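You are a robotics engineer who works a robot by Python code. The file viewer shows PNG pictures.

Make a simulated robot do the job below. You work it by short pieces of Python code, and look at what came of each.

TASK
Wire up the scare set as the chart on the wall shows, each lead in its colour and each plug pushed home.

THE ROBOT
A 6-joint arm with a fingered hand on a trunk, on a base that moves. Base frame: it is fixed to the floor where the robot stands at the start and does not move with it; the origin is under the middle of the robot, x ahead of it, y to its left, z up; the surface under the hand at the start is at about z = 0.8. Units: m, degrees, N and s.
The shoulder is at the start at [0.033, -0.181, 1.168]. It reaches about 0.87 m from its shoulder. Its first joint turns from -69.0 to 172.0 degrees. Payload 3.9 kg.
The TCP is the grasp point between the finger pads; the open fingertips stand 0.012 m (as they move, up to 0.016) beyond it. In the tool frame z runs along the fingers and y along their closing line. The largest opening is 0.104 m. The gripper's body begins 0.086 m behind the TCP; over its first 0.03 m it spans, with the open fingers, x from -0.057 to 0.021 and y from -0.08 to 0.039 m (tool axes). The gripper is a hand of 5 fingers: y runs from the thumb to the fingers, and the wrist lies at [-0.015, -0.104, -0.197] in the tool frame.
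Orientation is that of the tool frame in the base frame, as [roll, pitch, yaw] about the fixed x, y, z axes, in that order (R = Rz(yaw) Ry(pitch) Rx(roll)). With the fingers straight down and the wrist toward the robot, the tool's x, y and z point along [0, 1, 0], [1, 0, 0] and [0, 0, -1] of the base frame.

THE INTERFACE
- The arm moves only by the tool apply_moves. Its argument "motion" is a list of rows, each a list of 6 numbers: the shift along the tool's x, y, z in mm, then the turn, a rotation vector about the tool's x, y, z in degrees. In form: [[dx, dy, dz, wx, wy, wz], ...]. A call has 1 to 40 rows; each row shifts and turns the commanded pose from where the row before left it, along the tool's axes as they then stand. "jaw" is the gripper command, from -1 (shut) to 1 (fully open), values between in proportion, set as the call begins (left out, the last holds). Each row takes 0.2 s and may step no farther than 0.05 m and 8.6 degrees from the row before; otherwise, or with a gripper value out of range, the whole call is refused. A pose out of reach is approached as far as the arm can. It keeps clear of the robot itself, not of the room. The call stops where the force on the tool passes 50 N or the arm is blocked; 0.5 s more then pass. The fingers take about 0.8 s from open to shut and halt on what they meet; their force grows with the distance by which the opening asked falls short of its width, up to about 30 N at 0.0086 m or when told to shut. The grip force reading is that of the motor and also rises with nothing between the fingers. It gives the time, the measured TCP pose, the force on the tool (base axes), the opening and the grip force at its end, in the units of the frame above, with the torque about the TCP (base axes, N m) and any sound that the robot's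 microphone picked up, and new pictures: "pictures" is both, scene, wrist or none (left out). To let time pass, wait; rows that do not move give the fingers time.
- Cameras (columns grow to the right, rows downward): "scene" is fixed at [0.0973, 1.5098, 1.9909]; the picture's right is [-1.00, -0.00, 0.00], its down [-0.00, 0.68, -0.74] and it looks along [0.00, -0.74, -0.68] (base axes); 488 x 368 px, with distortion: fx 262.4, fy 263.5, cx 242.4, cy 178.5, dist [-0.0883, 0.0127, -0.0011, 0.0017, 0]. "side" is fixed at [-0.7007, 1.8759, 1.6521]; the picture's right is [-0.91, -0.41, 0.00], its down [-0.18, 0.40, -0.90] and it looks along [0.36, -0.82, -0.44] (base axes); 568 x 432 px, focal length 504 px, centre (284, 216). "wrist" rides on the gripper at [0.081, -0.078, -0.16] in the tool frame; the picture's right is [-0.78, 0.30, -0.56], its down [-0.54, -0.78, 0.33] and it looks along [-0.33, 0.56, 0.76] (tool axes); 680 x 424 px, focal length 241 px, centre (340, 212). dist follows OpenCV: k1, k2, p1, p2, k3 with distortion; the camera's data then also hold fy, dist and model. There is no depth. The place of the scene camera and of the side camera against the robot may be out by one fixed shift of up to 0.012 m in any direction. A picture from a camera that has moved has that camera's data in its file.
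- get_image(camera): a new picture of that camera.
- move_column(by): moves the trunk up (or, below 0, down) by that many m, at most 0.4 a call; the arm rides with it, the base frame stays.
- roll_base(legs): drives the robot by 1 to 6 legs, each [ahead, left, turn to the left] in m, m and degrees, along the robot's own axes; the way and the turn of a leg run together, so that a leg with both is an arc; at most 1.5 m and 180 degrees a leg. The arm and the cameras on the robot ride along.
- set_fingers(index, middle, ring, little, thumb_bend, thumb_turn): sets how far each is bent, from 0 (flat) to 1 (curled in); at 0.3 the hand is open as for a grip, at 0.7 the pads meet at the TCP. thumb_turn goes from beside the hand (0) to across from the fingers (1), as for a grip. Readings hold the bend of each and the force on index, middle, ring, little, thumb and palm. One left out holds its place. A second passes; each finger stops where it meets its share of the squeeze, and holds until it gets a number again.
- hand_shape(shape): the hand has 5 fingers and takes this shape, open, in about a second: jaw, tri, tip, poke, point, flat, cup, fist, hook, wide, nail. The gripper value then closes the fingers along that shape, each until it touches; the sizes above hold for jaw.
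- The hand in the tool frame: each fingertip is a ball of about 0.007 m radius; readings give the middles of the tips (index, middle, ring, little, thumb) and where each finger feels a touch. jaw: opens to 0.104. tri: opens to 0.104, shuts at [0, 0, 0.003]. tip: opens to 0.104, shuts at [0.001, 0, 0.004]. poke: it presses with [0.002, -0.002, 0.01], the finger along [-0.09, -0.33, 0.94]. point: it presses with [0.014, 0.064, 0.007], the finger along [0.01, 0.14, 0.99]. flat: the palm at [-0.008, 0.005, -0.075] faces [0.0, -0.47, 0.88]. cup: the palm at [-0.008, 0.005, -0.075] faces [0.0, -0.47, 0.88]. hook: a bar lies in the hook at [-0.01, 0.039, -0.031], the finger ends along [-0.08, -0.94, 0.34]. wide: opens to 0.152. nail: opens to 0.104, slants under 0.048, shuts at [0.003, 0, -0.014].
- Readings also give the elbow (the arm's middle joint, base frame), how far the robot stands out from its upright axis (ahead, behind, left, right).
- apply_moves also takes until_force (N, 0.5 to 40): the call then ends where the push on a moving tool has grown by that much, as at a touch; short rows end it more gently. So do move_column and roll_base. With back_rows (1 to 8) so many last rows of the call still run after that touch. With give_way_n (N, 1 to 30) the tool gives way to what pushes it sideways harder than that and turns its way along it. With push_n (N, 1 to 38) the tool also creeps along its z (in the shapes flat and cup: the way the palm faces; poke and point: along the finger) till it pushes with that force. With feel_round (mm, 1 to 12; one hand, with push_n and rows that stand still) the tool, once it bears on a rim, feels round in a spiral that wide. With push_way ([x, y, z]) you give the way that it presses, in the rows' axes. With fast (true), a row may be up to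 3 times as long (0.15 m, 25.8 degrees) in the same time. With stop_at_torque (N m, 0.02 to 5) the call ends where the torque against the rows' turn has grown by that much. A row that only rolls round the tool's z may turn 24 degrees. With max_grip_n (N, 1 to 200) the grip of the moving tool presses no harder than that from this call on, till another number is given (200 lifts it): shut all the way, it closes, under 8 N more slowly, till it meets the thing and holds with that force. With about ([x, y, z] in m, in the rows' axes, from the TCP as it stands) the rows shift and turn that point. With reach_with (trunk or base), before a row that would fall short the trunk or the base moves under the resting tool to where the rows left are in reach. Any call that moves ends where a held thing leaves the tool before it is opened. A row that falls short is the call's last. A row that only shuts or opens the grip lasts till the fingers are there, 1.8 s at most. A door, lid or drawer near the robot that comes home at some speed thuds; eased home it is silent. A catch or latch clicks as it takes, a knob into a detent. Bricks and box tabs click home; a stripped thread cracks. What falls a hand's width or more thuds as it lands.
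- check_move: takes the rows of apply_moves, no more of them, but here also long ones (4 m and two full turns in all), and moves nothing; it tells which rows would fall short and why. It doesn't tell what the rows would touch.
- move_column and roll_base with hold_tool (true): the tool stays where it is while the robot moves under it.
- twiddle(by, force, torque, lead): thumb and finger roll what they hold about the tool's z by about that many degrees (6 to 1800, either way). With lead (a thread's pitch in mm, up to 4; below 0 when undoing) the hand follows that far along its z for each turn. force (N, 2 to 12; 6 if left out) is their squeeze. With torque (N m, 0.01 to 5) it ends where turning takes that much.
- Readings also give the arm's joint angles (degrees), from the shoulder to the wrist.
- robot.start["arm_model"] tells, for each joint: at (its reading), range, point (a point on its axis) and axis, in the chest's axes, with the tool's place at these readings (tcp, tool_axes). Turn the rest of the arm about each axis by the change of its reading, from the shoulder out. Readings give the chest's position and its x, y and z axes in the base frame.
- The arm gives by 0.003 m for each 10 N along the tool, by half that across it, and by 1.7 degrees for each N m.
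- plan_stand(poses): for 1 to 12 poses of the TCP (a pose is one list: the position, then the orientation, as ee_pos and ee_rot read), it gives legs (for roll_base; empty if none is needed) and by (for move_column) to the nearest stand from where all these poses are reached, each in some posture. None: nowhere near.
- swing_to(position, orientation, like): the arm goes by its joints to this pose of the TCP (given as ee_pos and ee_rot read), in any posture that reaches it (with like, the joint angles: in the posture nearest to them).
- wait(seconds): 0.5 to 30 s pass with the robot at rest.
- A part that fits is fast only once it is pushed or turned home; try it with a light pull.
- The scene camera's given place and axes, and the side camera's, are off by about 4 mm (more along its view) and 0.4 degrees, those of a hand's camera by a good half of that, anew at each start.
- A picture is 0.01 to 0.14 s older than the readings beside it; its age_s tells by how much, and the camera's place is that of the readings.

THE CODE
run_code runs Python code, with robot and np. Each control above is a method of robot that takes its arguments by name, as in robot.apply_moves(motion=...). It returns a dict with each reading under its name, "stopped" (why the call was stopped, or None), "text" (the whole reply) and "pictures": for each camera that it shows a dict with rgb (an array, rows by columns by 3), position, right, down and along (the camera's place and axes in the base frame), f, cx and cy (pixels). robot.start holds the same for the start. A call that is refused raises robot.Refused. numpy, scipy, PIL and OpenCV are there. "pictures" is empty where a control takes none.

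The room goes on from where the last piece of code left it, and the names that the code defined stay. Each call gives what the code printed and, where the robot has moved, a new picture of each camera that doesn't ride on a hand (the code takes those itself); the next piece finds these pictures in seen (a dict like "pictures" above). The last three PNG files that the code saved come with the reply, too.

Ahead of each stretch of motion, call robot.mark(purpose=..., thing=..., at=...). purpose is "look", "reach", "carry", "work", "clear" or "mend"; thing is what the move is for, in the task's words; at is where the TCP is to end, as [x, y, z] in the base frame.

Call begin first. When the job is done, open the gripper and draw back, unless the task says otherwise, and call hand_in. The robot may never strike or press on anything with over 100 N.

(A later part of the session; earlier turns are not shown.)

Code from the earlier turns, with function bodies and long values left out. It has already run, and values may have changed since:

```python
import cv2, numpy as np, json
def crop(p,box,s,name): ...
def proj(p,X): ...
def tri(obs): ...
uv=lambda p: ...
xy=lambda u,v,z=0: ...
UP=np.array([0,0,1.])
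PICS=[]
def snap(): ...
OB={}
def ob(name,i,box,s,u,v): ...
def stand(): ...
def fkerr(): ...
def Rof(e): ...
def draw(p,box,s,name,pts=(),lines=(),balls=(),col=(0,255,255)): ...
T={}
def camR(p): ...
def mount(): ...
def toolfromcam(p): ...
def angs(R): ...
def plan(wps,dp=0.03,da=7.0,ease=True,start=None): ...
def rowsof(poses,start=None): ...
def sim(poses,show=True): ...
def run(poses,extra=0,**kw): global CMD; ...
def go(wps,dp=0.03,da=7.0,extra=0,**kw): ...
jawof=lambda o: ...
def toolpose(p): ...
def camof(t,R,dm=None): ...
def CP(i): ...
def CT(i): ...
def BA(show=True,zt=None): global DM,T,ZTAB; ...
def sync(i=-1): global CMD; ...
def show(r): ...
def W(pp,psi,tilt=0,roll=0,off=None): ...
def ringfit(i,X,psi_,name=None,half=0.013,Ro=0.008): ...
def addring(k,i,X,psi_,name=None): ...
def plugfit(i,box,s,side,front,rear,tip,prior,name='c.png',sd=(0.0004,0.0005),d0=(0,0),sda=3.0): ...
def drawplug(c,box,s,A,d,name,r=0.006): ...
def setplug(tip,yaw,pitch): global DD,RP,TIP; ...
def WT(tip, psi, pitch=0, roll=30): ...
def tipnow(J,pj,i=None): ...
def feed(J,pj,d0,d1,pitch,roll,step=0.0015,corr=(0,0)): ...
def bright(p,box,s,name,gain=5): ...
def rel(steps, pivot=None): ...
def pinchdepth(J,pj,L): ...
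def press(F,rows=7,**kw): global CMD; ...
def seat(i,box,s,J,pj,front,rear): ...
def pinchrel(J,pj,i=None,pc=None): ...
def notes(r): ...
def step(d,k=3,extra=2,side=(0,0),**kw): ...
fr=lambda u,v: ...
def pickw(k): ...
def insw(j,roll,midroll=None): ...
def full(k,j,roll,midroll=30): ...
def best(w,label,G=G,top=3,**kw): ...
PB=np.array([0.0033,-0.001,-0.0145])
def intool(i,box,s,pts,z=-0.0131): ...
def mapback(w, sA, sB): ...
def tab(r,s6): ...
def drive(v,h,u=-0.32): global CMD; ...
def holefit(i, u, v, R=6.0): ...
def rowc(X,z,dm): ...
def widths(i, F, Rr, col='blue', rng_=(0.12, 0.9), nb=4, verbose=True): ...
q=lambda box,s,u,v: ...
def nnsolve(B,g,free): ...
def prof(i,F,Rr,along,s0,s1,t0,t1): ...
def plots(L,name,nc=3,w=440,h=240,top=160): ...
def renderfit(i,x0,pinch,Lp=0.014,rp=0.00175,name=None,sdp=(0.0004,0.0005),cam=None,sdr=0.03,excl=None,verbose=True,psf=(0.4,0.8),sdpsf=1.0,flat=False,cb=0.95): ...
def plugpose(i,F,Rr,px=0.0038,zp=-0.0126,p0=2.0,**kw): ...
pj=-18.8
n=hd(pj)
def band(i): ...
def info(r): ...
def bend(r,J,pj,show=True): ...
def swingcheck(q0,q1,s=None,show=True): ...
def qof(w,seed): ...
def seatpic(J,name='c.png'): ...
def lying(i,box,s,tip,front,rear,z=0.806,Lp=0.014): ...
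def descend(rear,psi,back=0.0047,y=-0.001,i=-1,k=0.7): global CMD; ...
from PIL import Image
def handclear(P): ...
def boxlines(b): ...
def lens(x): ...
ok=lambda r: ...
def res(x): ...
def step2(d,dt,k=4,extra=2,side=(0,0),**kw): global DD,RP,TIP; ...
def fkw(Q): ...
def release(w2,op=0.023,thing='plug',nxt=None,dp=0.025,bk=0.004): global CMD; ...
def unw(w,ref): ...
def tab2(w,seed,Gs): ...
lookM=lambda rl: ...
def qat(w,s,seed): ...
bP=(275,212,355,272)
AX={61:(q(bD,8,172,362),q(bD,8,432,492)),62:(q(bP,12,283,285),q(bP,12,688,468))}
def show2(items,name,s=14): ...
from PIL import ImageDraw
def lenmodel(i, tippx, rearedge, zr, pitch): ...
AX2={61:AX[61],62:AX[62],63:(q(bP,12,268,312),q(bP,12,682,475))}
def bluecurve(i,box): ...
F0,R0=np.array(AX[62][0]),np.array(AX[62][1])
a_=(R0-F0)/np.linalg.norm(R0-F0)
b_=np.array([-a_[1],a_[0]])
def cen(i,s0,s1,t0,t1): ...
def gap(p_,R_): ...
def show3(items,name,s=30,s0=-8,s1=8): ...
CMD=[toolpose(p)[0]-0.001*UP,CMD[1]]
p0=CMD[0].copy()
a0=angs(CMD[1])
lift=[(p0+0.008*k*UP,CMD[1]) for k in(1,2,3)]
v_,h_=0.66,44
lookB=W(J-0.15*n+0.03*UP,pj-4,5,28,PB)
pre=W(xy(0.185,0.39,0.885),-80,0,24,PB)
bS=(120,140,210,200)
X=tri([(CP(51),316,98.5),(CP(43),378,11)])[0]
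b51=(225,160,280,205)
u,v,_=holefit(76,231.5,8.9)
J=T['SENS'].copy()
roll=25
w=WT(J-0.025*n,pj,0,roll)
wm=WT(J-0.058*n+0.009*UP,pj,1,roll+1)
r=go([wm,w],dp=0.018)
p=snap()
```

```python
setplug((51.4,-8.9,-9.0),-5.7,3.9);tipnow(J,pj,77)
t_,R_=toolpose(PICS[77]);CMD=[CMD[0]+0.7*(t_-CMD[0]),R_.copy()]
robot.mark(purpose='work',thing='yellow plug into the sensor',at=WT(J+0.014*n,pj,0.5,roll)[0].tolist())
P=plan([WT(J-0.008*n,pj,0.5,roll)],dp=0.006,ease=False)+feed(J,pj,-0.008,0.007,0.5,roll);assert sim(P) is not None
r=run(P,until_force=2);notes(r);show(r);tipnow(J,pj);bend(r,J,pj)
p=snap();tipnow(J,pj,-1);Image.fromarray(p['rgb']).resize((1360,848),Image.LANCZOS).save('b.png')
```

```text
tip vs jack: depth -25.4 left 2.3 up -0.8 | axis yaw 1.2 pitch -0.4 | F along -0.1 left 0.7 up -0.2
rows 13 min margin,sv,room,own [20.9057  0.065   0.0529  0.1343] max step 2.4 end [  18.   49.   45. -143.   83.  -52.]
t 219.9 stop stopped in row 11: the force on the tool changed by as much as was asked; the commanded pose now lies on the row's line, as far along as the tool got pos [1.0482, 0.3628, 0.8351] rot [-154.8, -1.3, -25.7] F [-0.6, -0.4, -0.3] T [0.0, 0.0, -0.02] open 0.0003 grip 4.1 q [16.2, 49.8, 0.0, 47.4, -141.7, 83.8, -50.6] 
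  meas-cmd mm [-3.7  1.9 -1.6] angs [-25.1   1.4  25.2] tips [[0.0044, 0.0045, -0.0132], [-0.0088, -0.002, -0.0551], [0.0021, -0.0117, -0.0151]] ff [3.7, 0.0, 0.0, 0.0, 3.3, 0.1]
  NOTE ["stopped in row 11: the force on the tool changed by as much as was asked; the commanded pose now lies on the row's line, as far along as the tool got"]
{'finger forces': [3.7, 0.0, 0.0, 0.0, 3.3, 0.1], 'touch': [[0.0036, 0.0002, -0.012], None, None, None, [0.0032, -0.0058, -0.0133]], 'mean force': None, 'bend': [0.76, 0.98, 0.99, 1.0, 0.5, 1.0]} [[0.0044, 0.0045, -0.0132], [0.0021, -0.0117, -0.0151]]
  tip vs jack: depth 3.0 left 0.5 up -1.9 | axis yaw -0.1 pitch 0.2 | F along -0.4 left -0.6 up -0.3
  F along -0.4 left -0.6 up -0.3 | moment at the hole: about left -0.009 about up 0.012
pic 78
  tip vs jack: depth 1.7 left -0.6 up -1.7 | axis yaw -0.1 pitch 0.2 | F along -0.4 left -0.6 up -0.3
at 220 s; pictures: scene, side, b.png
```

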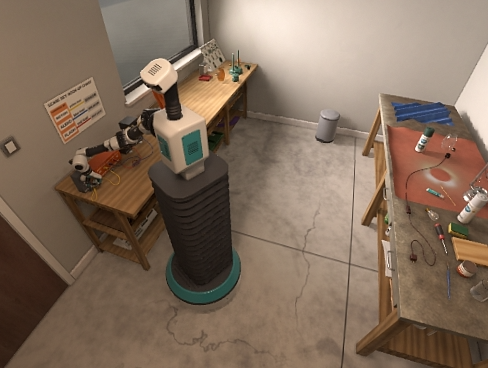

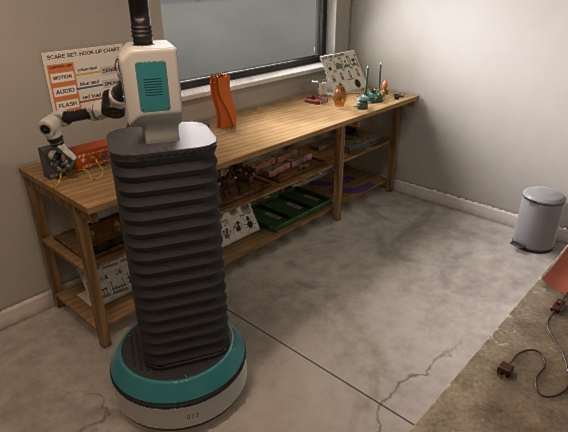

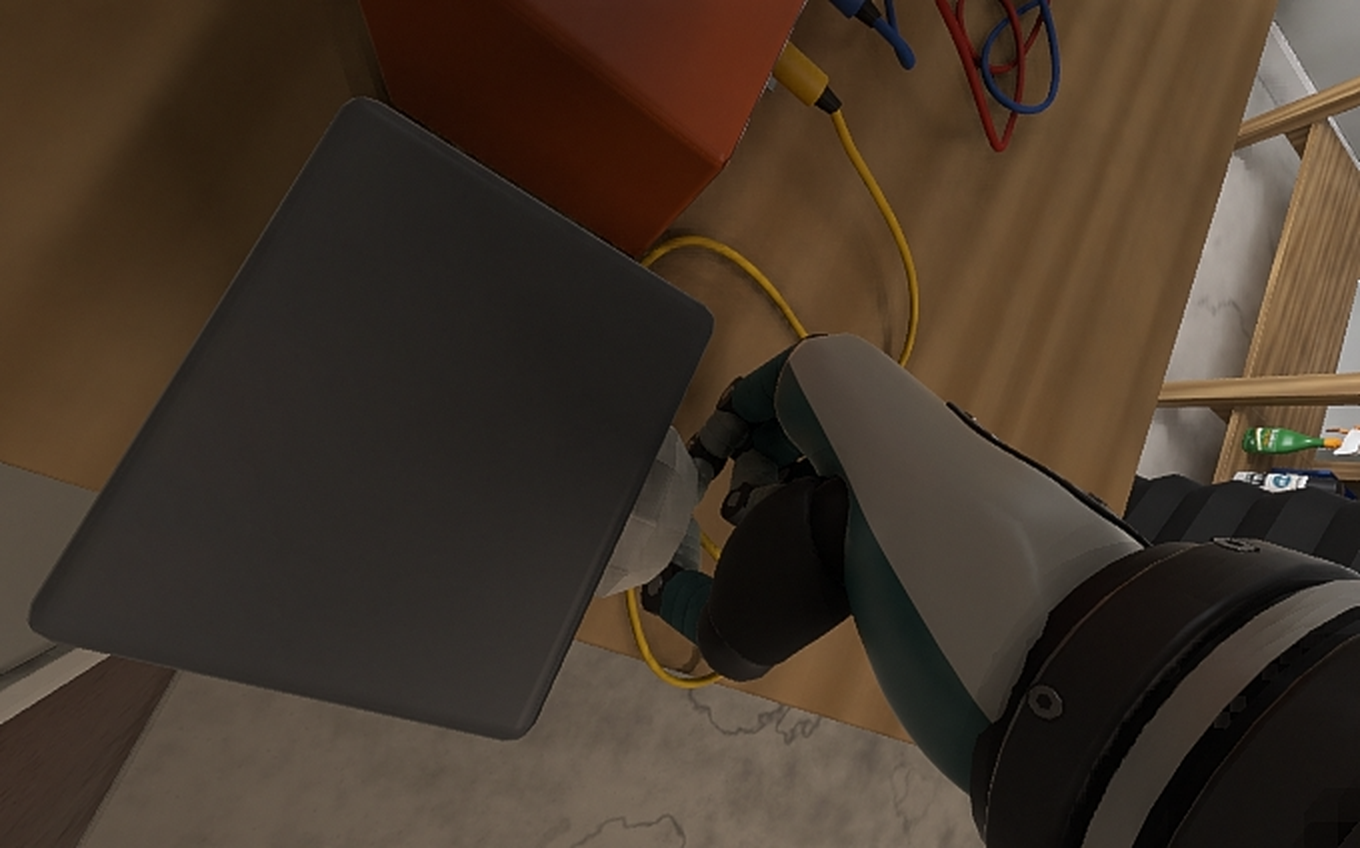

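```python
t_,R_=toolpose(PICS[78]);CMD=[t_.copy(),R_.copy()]
r=step2(0.0055,2.5,k=4,extra=3,side=(0.2,1.0));show(r);tipnow(J,pj);M=bend(r,J,pj)
p=snap();e=tipnow(J,pj,-1);crop(p,(280,170,440,350),6,'a.png')
```

```text
t 221.5 stop None pos [1.0494, 0.3619, 0.8358] rot [-154.8, -3.5, -26.6] F [-6.4, 1.8, 0.1] T [0.01, -0.06, -0.05] open 0.0003 grip 6.6 q [15.6, 49.7, 0.0, 48.6, -142.9, 82.8, -48.5] 
  meas-cmd mm [-3.   1.4 -0.4] angs [-25.    3.9  25.1] tips [[0.0046, 0.0065, -0.013], [-0.0084, -0.0024, -0.0582], [0.0005, -0.0114, -0.0156]] ff [8.0, 0.0, 0.0, 0.0, 6.5, 0.1]
  touch [[0.0049, 0.0008, -0.0097], None, None, None, [0.003, -0.006, -0.0113]]
{'finger forces': [8.0, 0.0, 0.0, 0.0, 6.5, 0.1], 'touch': [[0.0049, 0.0008, -0.0097], None, None, None, [0.003, -0.006, -0.0113]], 'mean force': [-6.45, 1.8, -0.01], 'bend': [0.76, 1.0, 1.0, 1.0, 0.5, 1.0]} [[0.0046, 0.0065, -0.013], [0.0005, -0.0114, -0.0156]]
  tip vs jack: depth 3.9 left 0.1 up -1.1 | axis yaw 0.1 pitch 0.1 | F along -6.7 left -0.4 up -0.0
  F along -6.6 left -0.4 up 0.1 | moment at the hole: about left 0.047 about up -0.019
pic 79
  tip vs jack: depth 3.1 left -1.0 up -0.9 | axis yaw 0.1 pitch 0.1 | F along -6.7 left -0.4 up -0.0
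at 222 s; pictures: scene, side, a.png
```

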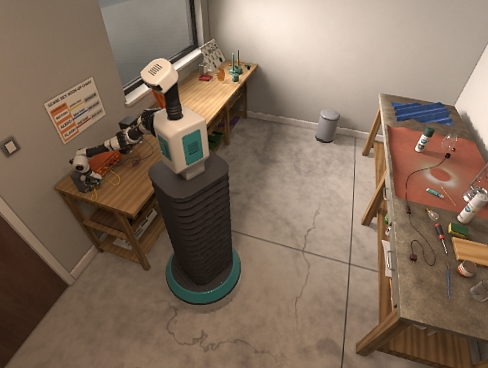

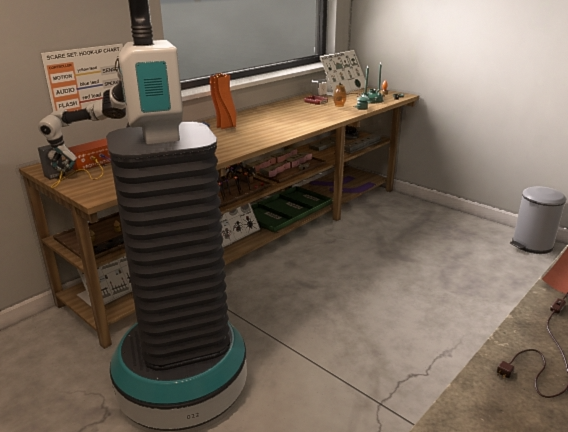

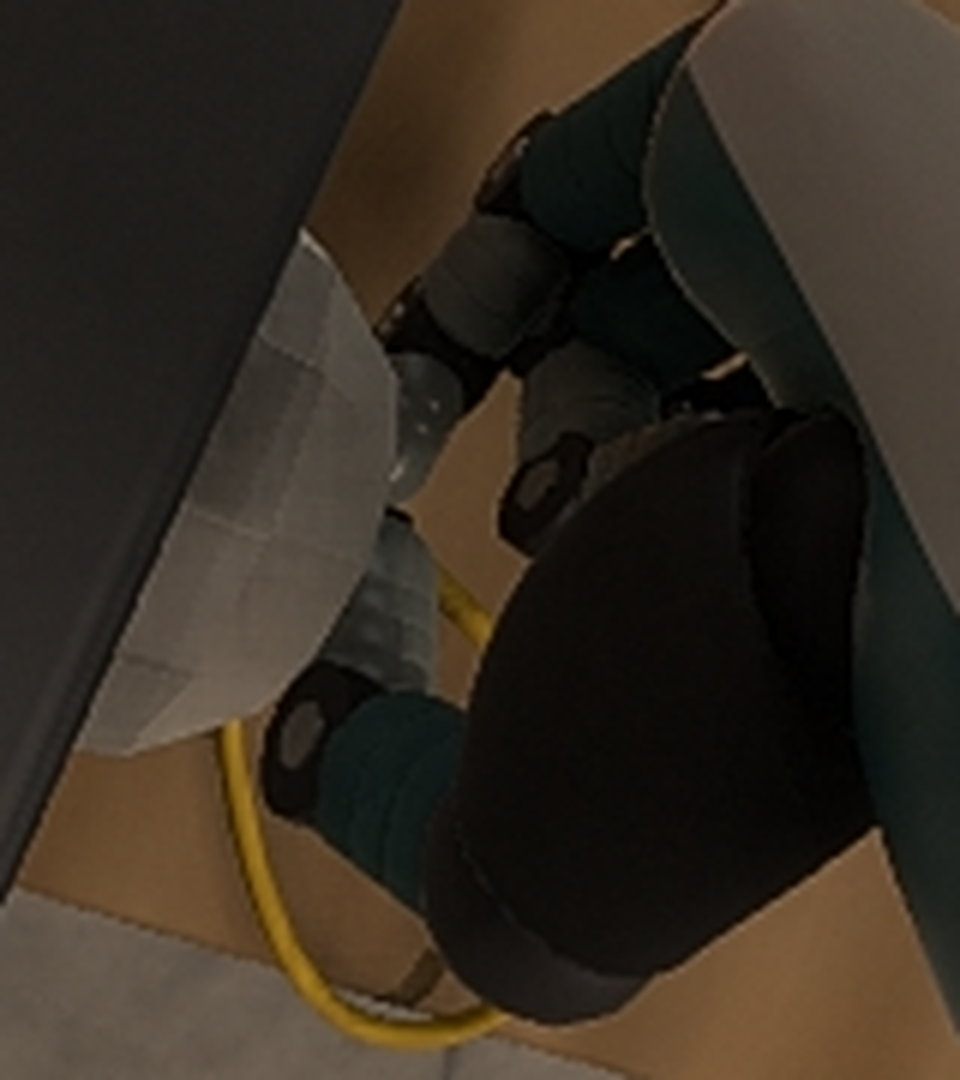

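```python
DC=xy(0.411,0.7075,0.907)
def domegap(p_,R_,X):
    o=p_+R_@CT(77)['position'];d=(X-o)/np.linalg.norm(X-o);return np.linalg.norm(np.cross(DC-o,d))-0.0215
t_,R_=toolpose(PICS[77]);print('77',domegap(t_,R_,t_+R_@np.array([0.042,-0.008,-0.0096])))
t_,R_=toolpose(PICS[79])
for b in(0.02,0.03,0.035,0.04,0.05,0.06):
    print(b,[round(domegap(t_-b*n,R_,X)*1e3,1) for X in(t_-b*n+R_@TIP,T['snA'],T['snB'],J)])
print(TIP,DD)
```

```text
77 -0.0002449817052954592
0.02 [np.float64(-10.9), np.float64(-8.0), np.float64(-11.4), np.float64(-18.8)]
0.03 [np.float64(-1.2), np.float64(-4.1), np.float64(-6.6), np.float64(-18.0)]
0.035 [np.float64(3.7), np.float64(-2.0), np.float64(-4.1), np.float64(-16.6)]
0.04 [np.float64(8.6), np.float64(0.2), np.float64(-1.7), np.float64(-15.1)]
0.05 [np.float64(18.5), np.float64(4.7), np.float64(3.2), np.float64(-12.0)]
0.06 [np.float64(28.4), np.float64(9.3), np.float64(8.0), np.float64(-8.8)]
[ 0.0512 -0.0089 -0.007 ] [ 0.9889 -0.0991  0.1109]
at 222 s; pictures: none, as the robot has not moved
```

```python
tgt=CMD[0]-0.040*n+0.001*UP
robot.mark(purpose='mend',thing='yellow plug into the sensor',at=tgt.tolist())
r=go([(tgt,*angs(CMD[1]))],dp=0.012);notes(r);show(r)
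p=snap();tipnow(J,pj,-1);crop(p,bP,12,'a.png');Image.fromarray(p['rgb']).resize((1360,848),Image.LANCZOS).save('b.png')
AX[80]=AX[62];show2([(i,AX[i]) for i in(76,80)],'c.png')
```

```text
rows 5 min margin,sv,room,own [21.4217  0.0711  0.0588  0.1349] max step 3.6 end [   7.   51.   61. -139.   85.  -41.]
t 222.8 stop None pos [1.0138, 0.3744, 0.8372] rot [-154.8, -3.8, -27.0] F [-0.3, 0.1, 0.5] T [-0.07, 0.02, 0.0] open 0.0004 grip 2.9 q [6.5, 51.3, 0.0, 61.5, -138.5, 85.1, -39.7] 
  meas-cmd mm [-0.8  1.   0. ] angs [-25.2   4.2  25.1] tips [[0.0038, 0.0053, -0.013], [-0.008, -0.0028, -0.0542], [0.0025, -0.0111, -0.0143]] ff [3.3, 0.0, 0.0, 0.1, 3.5, 0.1]
{'finger forces': [3.3, 0.0, 0.0, 0.1, 3.5, 0.1], 'touch': [[0.0037, -0.0003, -0.0115], None, None, None, [0.0024, -0.0051, -0.013]], 'mean force': None, 'bend': [0.76, 0.97, 0.99, 1.0, 0.5, 1.0]} [[0.0038, 0.0053, -0.013], [0.0025, -0.0111, -0.0143]]
pic 80
  tip vs jack: depth -33.6 left -0.0 up 0.5 | axis yaw -0.3 pitch 0.4 | F along -0.3 left -0.0 up 0.5
at 223 s; pictures: scene, side, a.png, b.png, c.png
```

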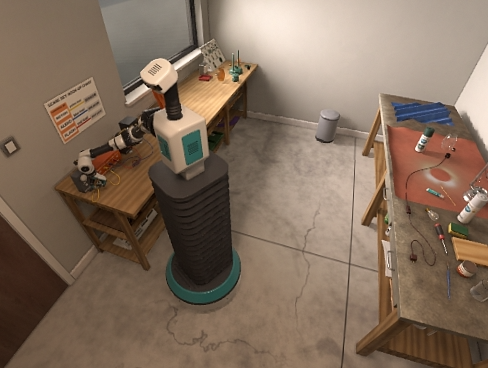

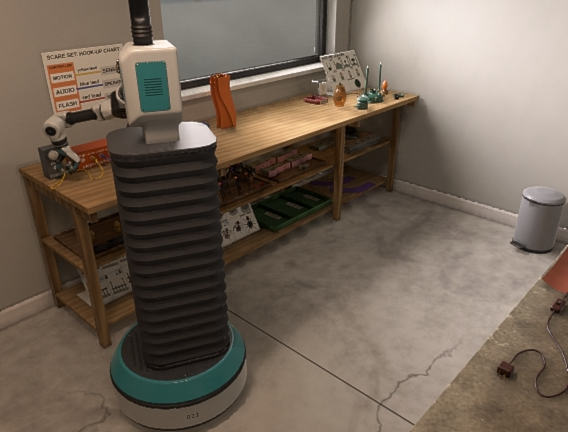

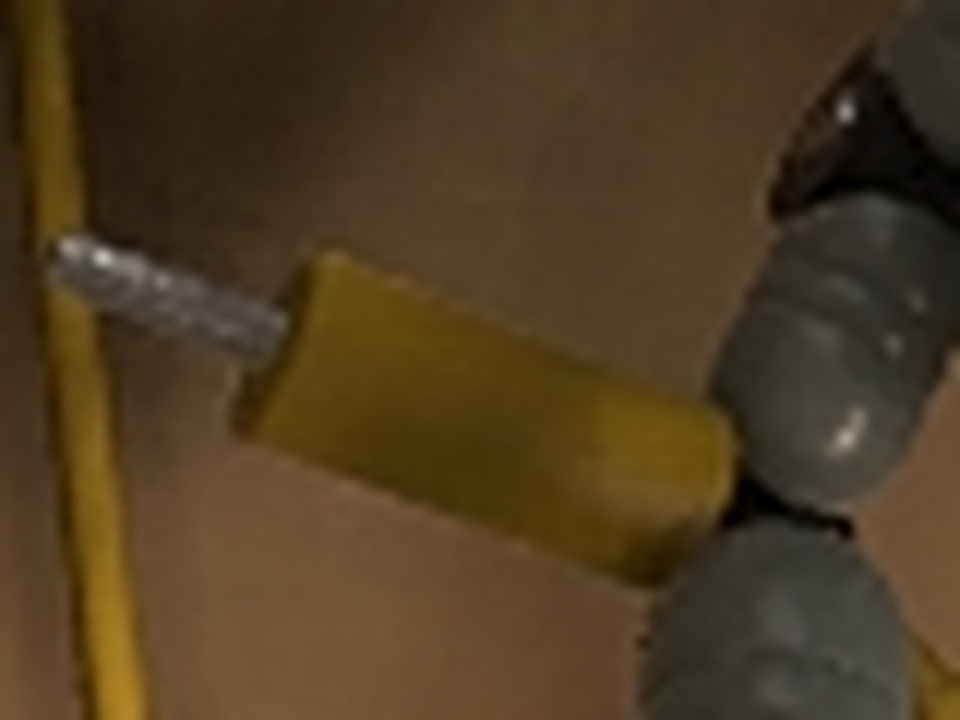

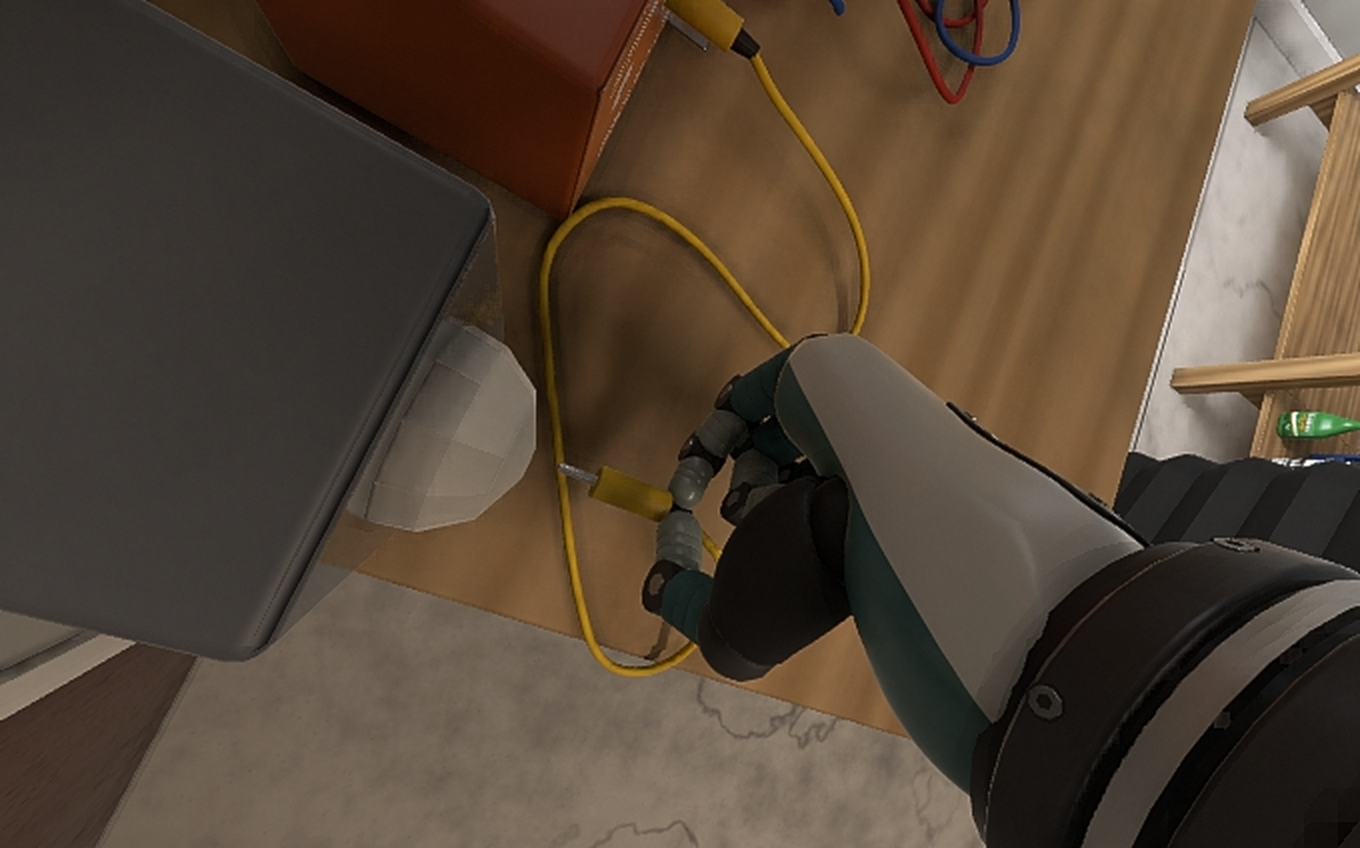

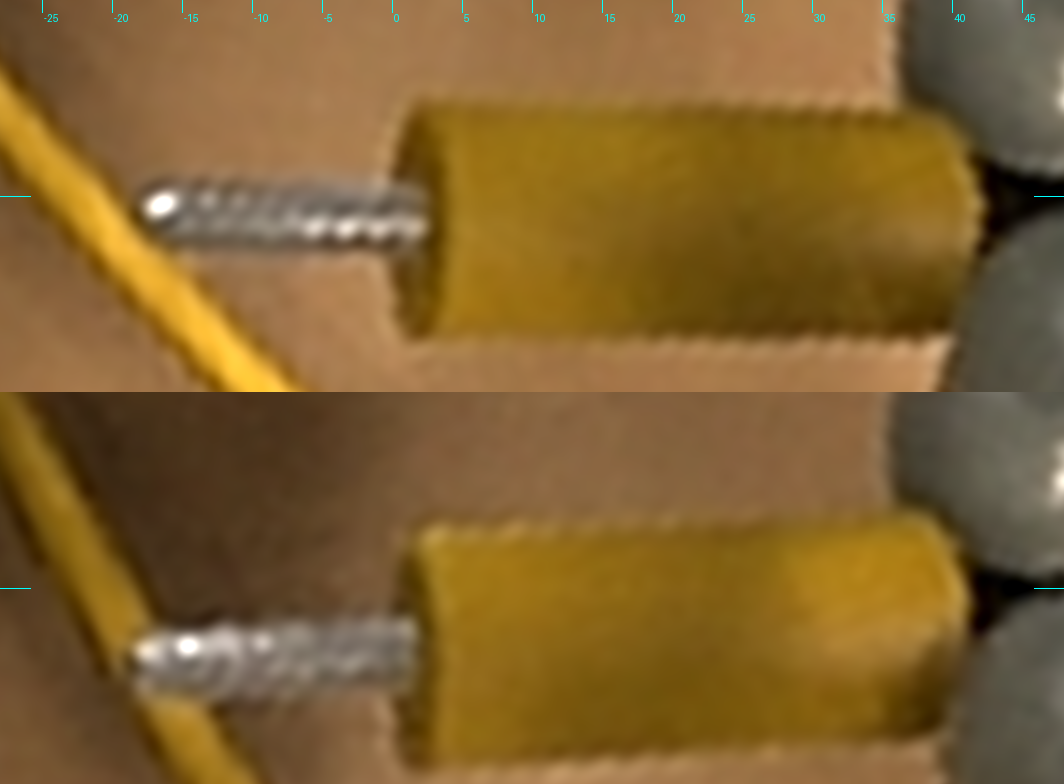

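```python
AX2[80]=(F0+1.7*a_+4.3*b_,R0+3.0*b_)
for p0_ in(3,7,11):
    A,d,x=plugpose(80,tuple(AX2[80][0]),tuple(AX2[80][1]),p0=p0_,zp=-0.0120,sdr=0.15,psf=(0.42,0.6),sdpsf=0.3)
for zr in(-0.0108,-0.0116):
    for pt in(4,6,8,10):print(80,zr,pt,lenmodel(80,(-18.8,5.4),(41.3,2.9),zr,pt))
show3([(i,AX2[i]) for i in(76,80,69)],'c.png',s=28)
def enh(i,box,s,name):
    im=PICS[i]['rgb'].astype(float)[box[1]:box[3],box[0]:box[2]];g=im.mean(2);lo,hi=np.percentile(g[g>60],[2,99]);Image.fromarray(np.clip((g-lo+15)/(hi-lo+15)*255,0,255).astype(np.uint8)).resize(((box[2]-box[0])*s,(box[3]-box[1])*s),Image.BICUBIC).save(name)
enh(76,(20,80,155,190),8,'a.png');enh(80,(165,150,280,275),8,'b.png')
```

```text
80 front x 36.6 yaw -6.8 pitch 7.1 pinch -4.3 -12.9 r 5.71 psf 0.41 0.76 L 14.0 | sd pitch 0.3 tip [50.4 -9.8 -7.1] rms 1.1
80 front x 36.6 yaw -6.6 pitch 7.5 pinch -4.4 -13.2 r 5.69 psf 0.41 0.75 L 14.0 | sd pitch 0.3 tip [50.4 -9.8 -7.1] rms 1.1
80 front x 36.7 yaw -6.5 pitch 7.6 pinch -4.6 -13.7 r 5.68 psf 0.42 0.75 L 14.0 | sd pitch 0.3 tip [ 50.5 -10.   -7.5] rms 1.1
80 -0.0108 4 (np.float64(-20.22), np.float64(4.3), np.float64(2.6), array([ 51.1, -10.2,  -7.9]), array([ 9.6, -4.6, -7.6]))
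80 -0.0108 6 (np.float64(-20.21), np.float64(3.7), np.float64(2.2), array([50.9, -9.6, -6.4]), array([ 9.4, -4.6, -6.8]))
80 -0.0108 8 (np.float64(-20.12), np.float64(3.0), np.float64(1.9), array([50.5, -8.9, -5. ]), array([ 9.1, -4.6, -6. ]))
80 -0.0108 10 (np.float64(-19.94), np.float64(2.4), np.float64(1.7), array([50.1, -8.3, -3.5]), array([ 8.9, -4.6, -5.1]))
80 -0.0116 4 (np.float64(-20.59), np.float64(4.4), np.float64(2.4), array([ 51.5, -10.6,  -8.7]), array([10. , -5. , -7.6]))
80 -0.0116 6 (np.float64(-20.58), np.float64(3.7), np.float64(2.0), array([ 51.3, -10. ,  -7.2]), array([ 9.8, -5. , -6.8]))
80 -0.0116 8 (np.float64(-20.48), np.float64(3.0), np.float64(1.7), array([50.9, -9.3, -5.8]), array([ 9.5, -5. , -6. ]))
80 -0.0116 10 (np.float64(-20.29), np.float64(2.4), np.float64(1.5), array([50.5, -8.6, -4.3]), array([ 9.3, -5. , -5.1]))
at 223 s; pictures: c.png, a.png, b.png
```

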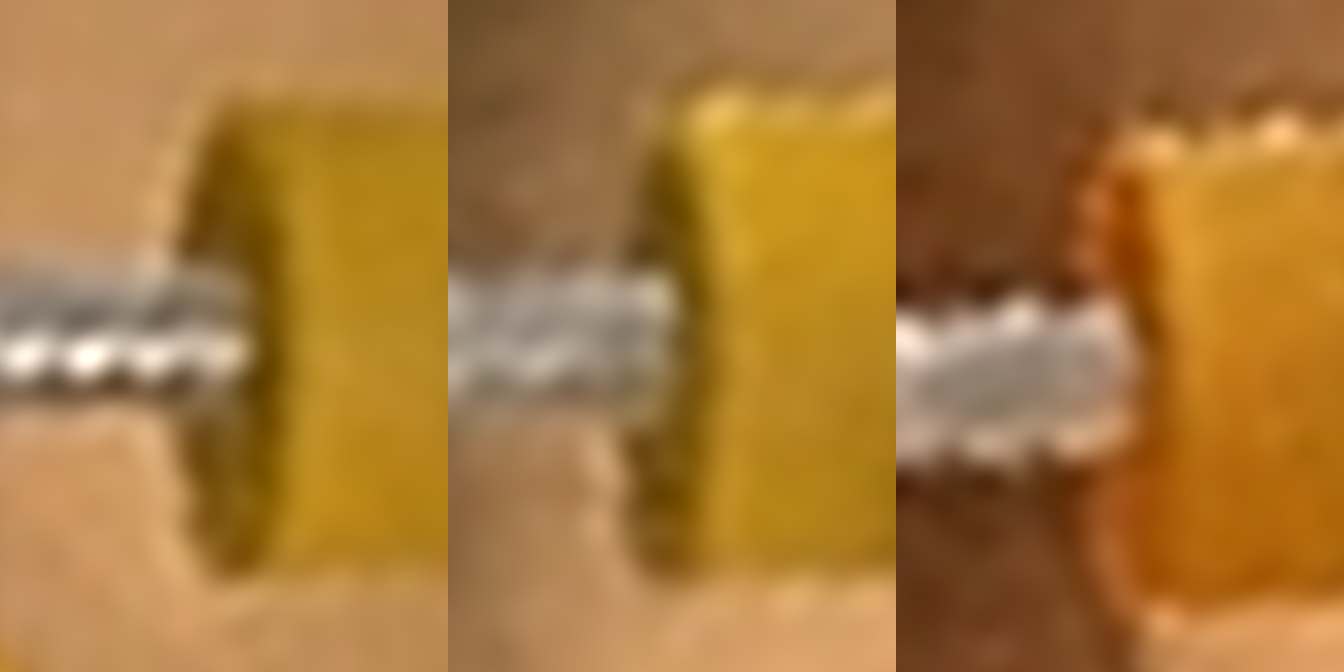

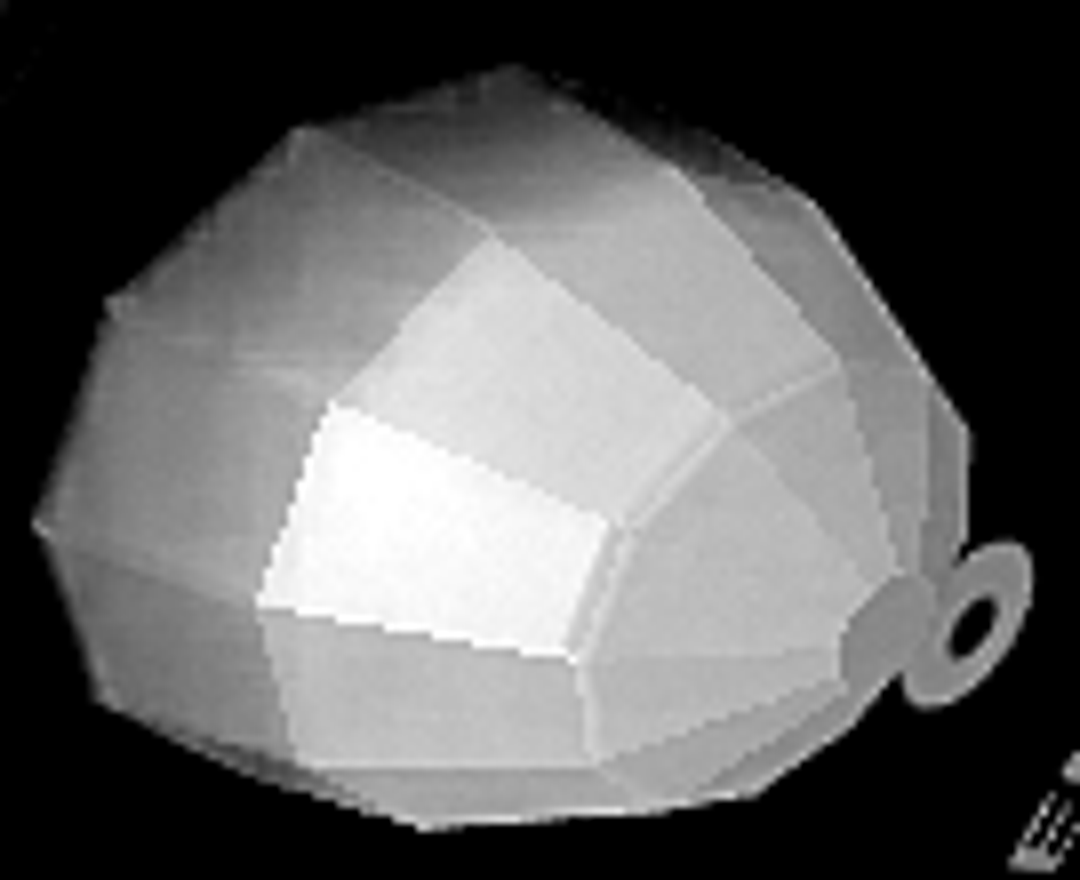

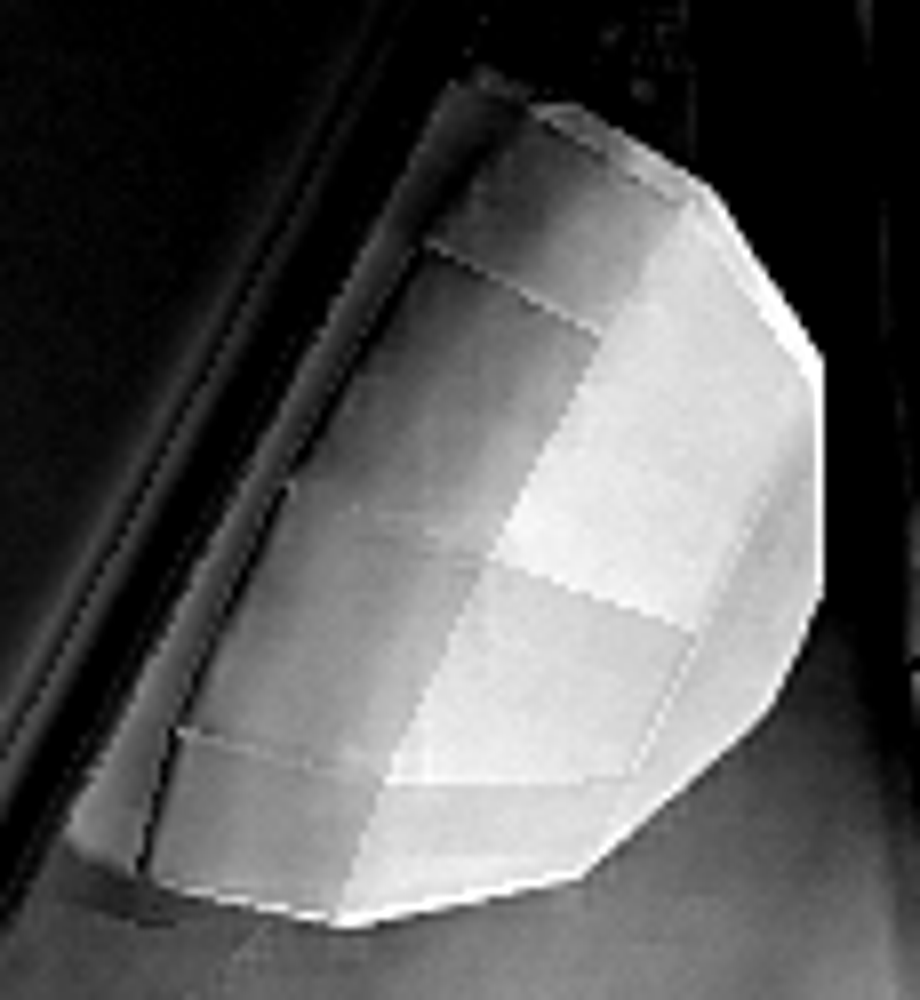

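```python
b76=(20,80,155,190);b80=(165,150,280,275)
V={'d1t':((327,402),(492,560)),'d1r':((492,235),(605,335)),'d1l':((259,606),(385,780)),'d0t':((106,302),(288,482)),'d0r':((297,129),(425,240)),'d0l':((35,525),(178,730)),'d2t':((612,520),(695,635)),'d2l':((566,657),(630,775))}
for k,(a1,a2) in V.items():OB[k]=[];ob(k,76,b76,8,*a1);ob(k,80,b80,8,*a2)
BA(show=list(V),zt=(0.7999,0.0005));tipnow(J,pj,80)
def enh2(i,box,s,name):
    enh(i,box,s,name);im=Image.open(name).convert('RGB');d=ImageDraw.Draw(im)
    for k in V:
        u,v=(proj(CP(i),T[k])-box[:2])*s;d.ellipse([u-3,v-3,u+3,v+3],outline='red');d.text((u+5,v-12),'%s %d,%d'%(k,u,v),fill='red')
    im.save(name)
b51d=(275,15,375,125);b79=(285,200,355,305)
enh2(51,b51d,9,'a.png');enh2(78,b79,9,'b.png');enh2(79,b79,9,'c.png')
```

```text
cost 46.9 n 207 mount mm [ 0.1 -1.4  2.5] deg [-0.12  0.12 -0.03] sd [0.4 0.4 0.5] table 0.8 0.4
d1t [1.0852 0.3478 0.9305] [0.6 0.4 1. ] [(76, 0.0, -0.0), (80, -0.0, 0.0)]
d1r [1.082  0.3379 0.9274] [0.6 0.4 1. ] [(76, 0.0, -0.0), (80, -0.0, 0.0)]
d1l [1.0887 0.3574 0.9272] [0.6 0.4 1.1] [(76, 0.1, -0.2), (80, -0.1, 0.1)]
d0t [1.0926 0.3453 0.9315] [0.7 0.4 1.1] [(76, -0.0, 0.1), (80, 0.0, -0.1)]
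d0r [1.0892 0.3349 0.9281] [0.6 0.4 1.1] [(76, 0.1, -0.2), (80, -0.1, 0.1)]
d0l [1.0961 0.3555 0.9284] [0.7 0.4 1.1] [(76, -0.1, 0.2), (80, 0.1, -0.2)]
d2t [1.0771 0.3505 0.9251] [0.5 0.4 1. ] [(76, -0.2, 0.4), (80, 0.1, -0.3)]
d2l [1.0793 0.3573 0.9229] [0.6 0.4 1.1] [(76, 0.1, -0.2), (80, -0.1, 0.1)]
  tip vs jack: depth -33.7 left -0.2 up 0.4 | axis yaw -0.3 pitch 0.4 | F along -0.3 left -0.0 up 0.5
at 223 s; pictures: a.png, b.png, c.png
```

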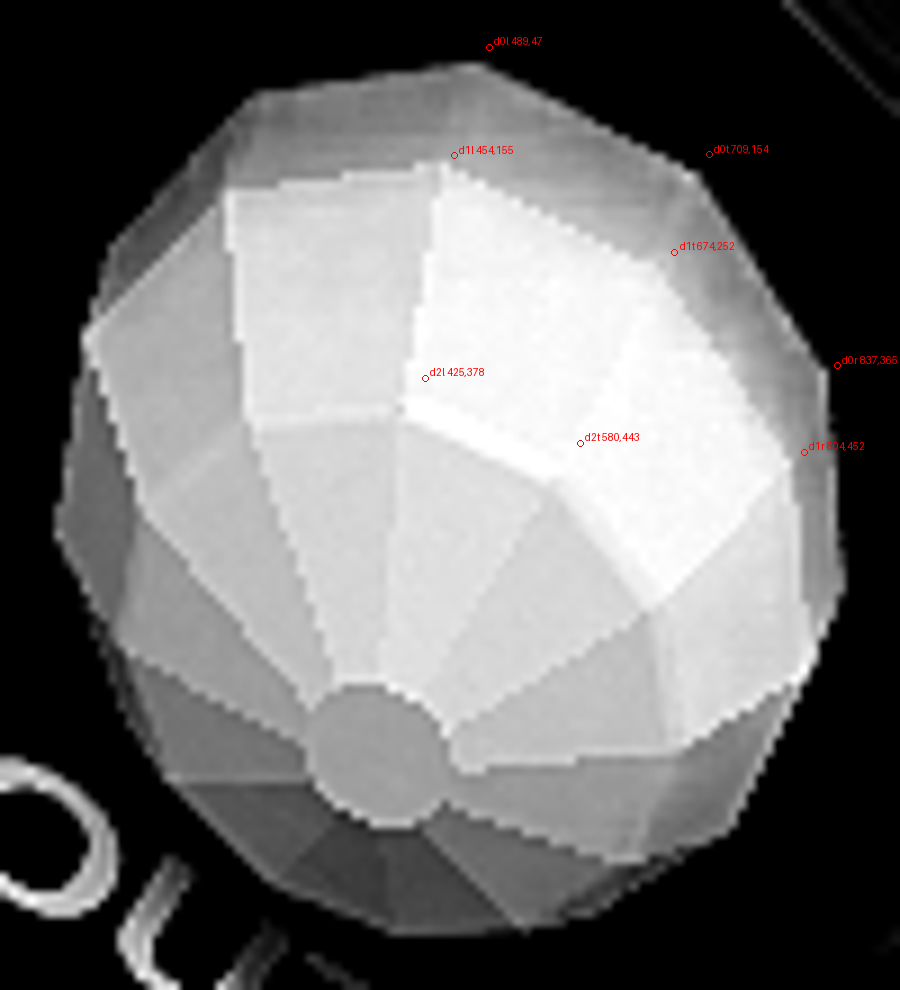

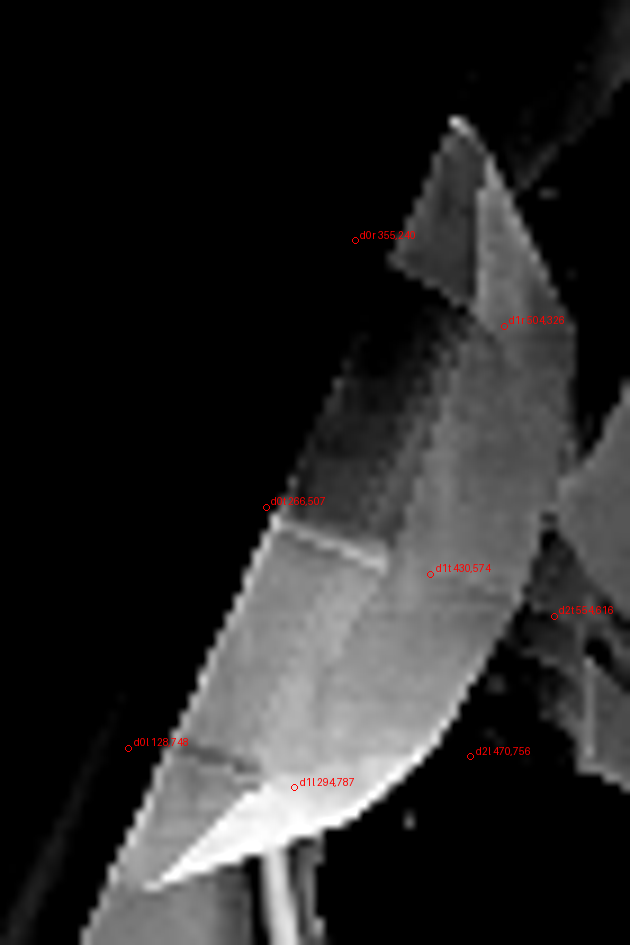

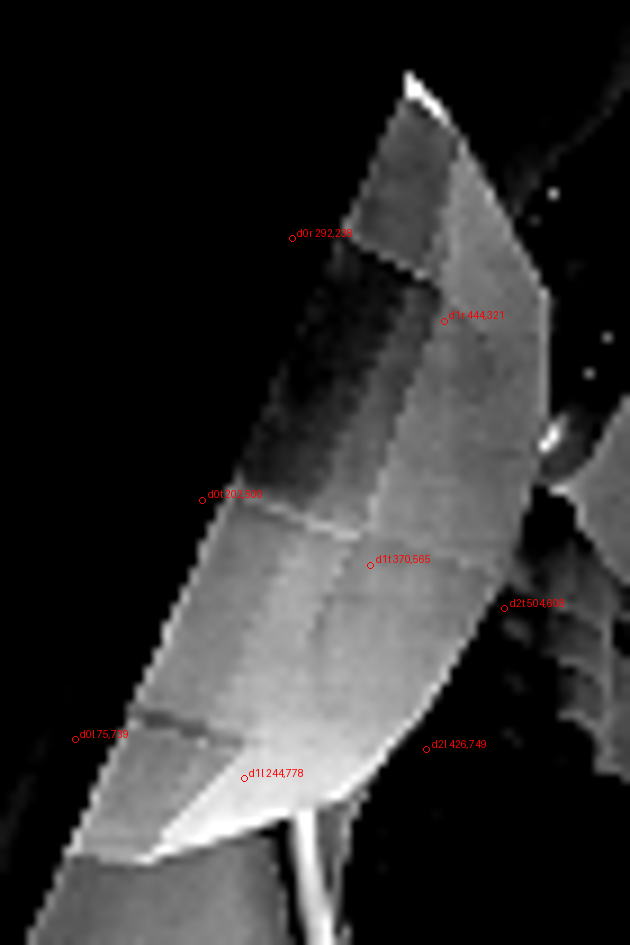

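```python
for k in('d2t','d2l'):OB.pop(k);V.pop(k)
for k,p_ in{'d1l':(441,165),'d1t':(660,265),'d1r':(790,463),'d0l':(476,62),'d0t':(697,175),'d0r':(827,372)}.items():ob(k,51,b51d,9,*p_)
for k,p_ in{'d1r':(478,308),'d1t':(392,563),'d1l':(265,778)}.items():ob(k,78,b79,9,*p_)
for k,p_ in{'d1r':(443,284),'d1t':(363,538),'d1l':(245,745)}.items():ob(k,79,b79,9,*p_)
BA(show=list(V)+['SENS'],zt=(0.7999,0.0005));J=T['SENS'].copy()
for i in(76,78,79,80):print(i,((PICS[i]['pose'][0]-toolpose(PICS[i])[0])*1e3).round(1))
setplug((51.4,-8.9,-9.0),-5.7,3.9);tipnow(J,pj,78)
setplug((50.6,-9.6,-6.7),-6.5,7.0);print('with the present plug pose');tipnow(J,pj,78);tipnow(J,pj,79);tipnow(J,pj,80)
```

```text
cost 58.0 n 229 mount mm [ 0.  -1.3  2.5] deg [-0.1   0.12 -0.02] sd [0.4 0.3 0.5] table 0.7999 0.4
d1t [1.0857 0.3476 0.9293] [0.4 0.3 0.5] [(76, -0.1, 0.2), (80, -0.3, 0.2), (51, -0.2, -0.0), (78, 0.4, -0.1), (79, 0.1, -0.6)]
d1r [1.0824 0.3374 0.9264] [0.4 0.3 0.5] [(76, 0.1, -0.2), (80, 0.1, -0.2), (51, 0.3, 0.1), (78, -0.3, 0.3), (79, -0.1, 0.4)]
d1l [1.0891 0.3572 0.9262] [0.4 0.3 0.6] [(76, -0.0, -0.1), (80, 0.1, 0.2), (51, 0.2, 0.2), (78, 0.1, -0.1), (79, -0.2, 0.2)]
d0t [1.0932 0.3449 0.9303] [0.4 0.3 0.6] [(76, 0.2, 0.0), (80, -0.0, -0.3), (51, -0.2, -0.5)]
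d0r [1.0896 0.3345 0.9273] [0.4 0.3 0.6] [(76, -0.2, -0.2), (80, 0.1, 0.3), (51, -0.0, 0.3)]
d0l [1.0967 0.3553 0.9273] [0.4 0.3 0.6] [(76, -0.0, 0.2), (80, 0.1, -0.3), (51, -0.0, -0.1)]
SENS [1.0931 0.3449 0.8501] [0.4 0.3 0.7] [(40, 0.0, -0.1), (1, 0.1, -0.0), (41, 0.1, -0.2), (51, -0.0, -0.1), (76, 0.1, 0.0)]
76 [-0.1  0.4 -0. ]
78 [-0.5 -0.1 -0.1]
79 [ 0.4  0.7 -0.1]
80 [ 0.3 -0.5 -0.1]
  tip vs jack: depth 1.3 left -0.7 up -1.7 | axis yaw -0.1 pitch 0.3 | F along -0.3 left -0.0 up 0.5
with the present plug pose
  tip vs jack: depth 0.7 left 1.0 up -3.5 | axis yaw 1.9 pitch -2.2 | F along -0.3 left -0.0 up 0.5
  tip vs jack: depth 2.8 left 0.7 up -1.0 | axis yaw 1.1 pitch -0.1 | F along -0.3 left -0.0 up 0.5
  tip vs jack: depth -33.7 left 0.4 up 0.4 | axis yaw 0.6 pitch 0.1 | F along -0.3 left -0.0 up 0.5
at 223 s; pictures: none, as the robot has not moved
```

```python
setplug((50.6,-9.7,-6.3),-6.6,7.4);sync(80)
robot.mark(purpose='work',thing='yellow plug into the sensor',at=WT(J+0.014*n,pj,0.5,roll)[0].tolist())
r=go([WT(J-0.006*n+0.0005*UP,pj,0.5,roll)],dp=0.009);notes(r);show(r);tipnow(J,pj)
p=snap();tipnow(J,pj,-1);b81=(250,175,335,290);enh2(81,b81,9,'a.png');crop(p,(280,200,370,280),10,'b.png')
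```

```text
rows 5 min margin,sv,room,own [22.282   0.0756  0.0662  0.1356] max step 2.1 end [  13.   50.   53. -142.   83.  -44.]
t 224.7 stop None pos [1.0406, 0.3645, 0.8376] rot [-154.7, -4.6, -27.4] F [0.5, -0.2, -0.3] T [0.0, -0.03, -0.03] open 0.0004 grip 3.0 q [11.9, 50.5, 0.0, 54.1, -141.3, 83.4, -44.0] 
  meas-cmd mm [-0.  -0.3  0.6] angs [-25.2   5.1  25.2] tips [[0.0038, 0.0053, -0.013], [-0.008, -0.0028, -0.0542], [0.0025, -0.0111, -0.0143]] ff [3.4, 0.0, 0.0, 0.1, 3.6, 0.0]
{'finger forces': [3.4, 0.0, 0.0, 0.1, 3.6, 0.0], 'touch': [[0.0041, 0.0005, -0.0119], None, None, None, [0.0038, -0.0064, -0.0121]], 'mean force': None, 'bend': [0.76, 0.97, 0.99, 1.0, 0.5, 1.0]} [[0.0038, 0.0053, -0.013], [0.0025, -0.0111, -0.0143]]
  tip vs jack: depth -6.0 left 0.2 up 1.3 | axis yaw 0.5 pitch 0.7 | F along 0.5 left -0.0 up -0.3
pic 81
  tip vs jack: depth -6.2 left -0.0 up 0.8 | axis yaw 0.4 pitch 0.7 | F along 0.5 left -0.0 up -0.3
at 225 s; pictures: scene, side, a.png, b.png
```

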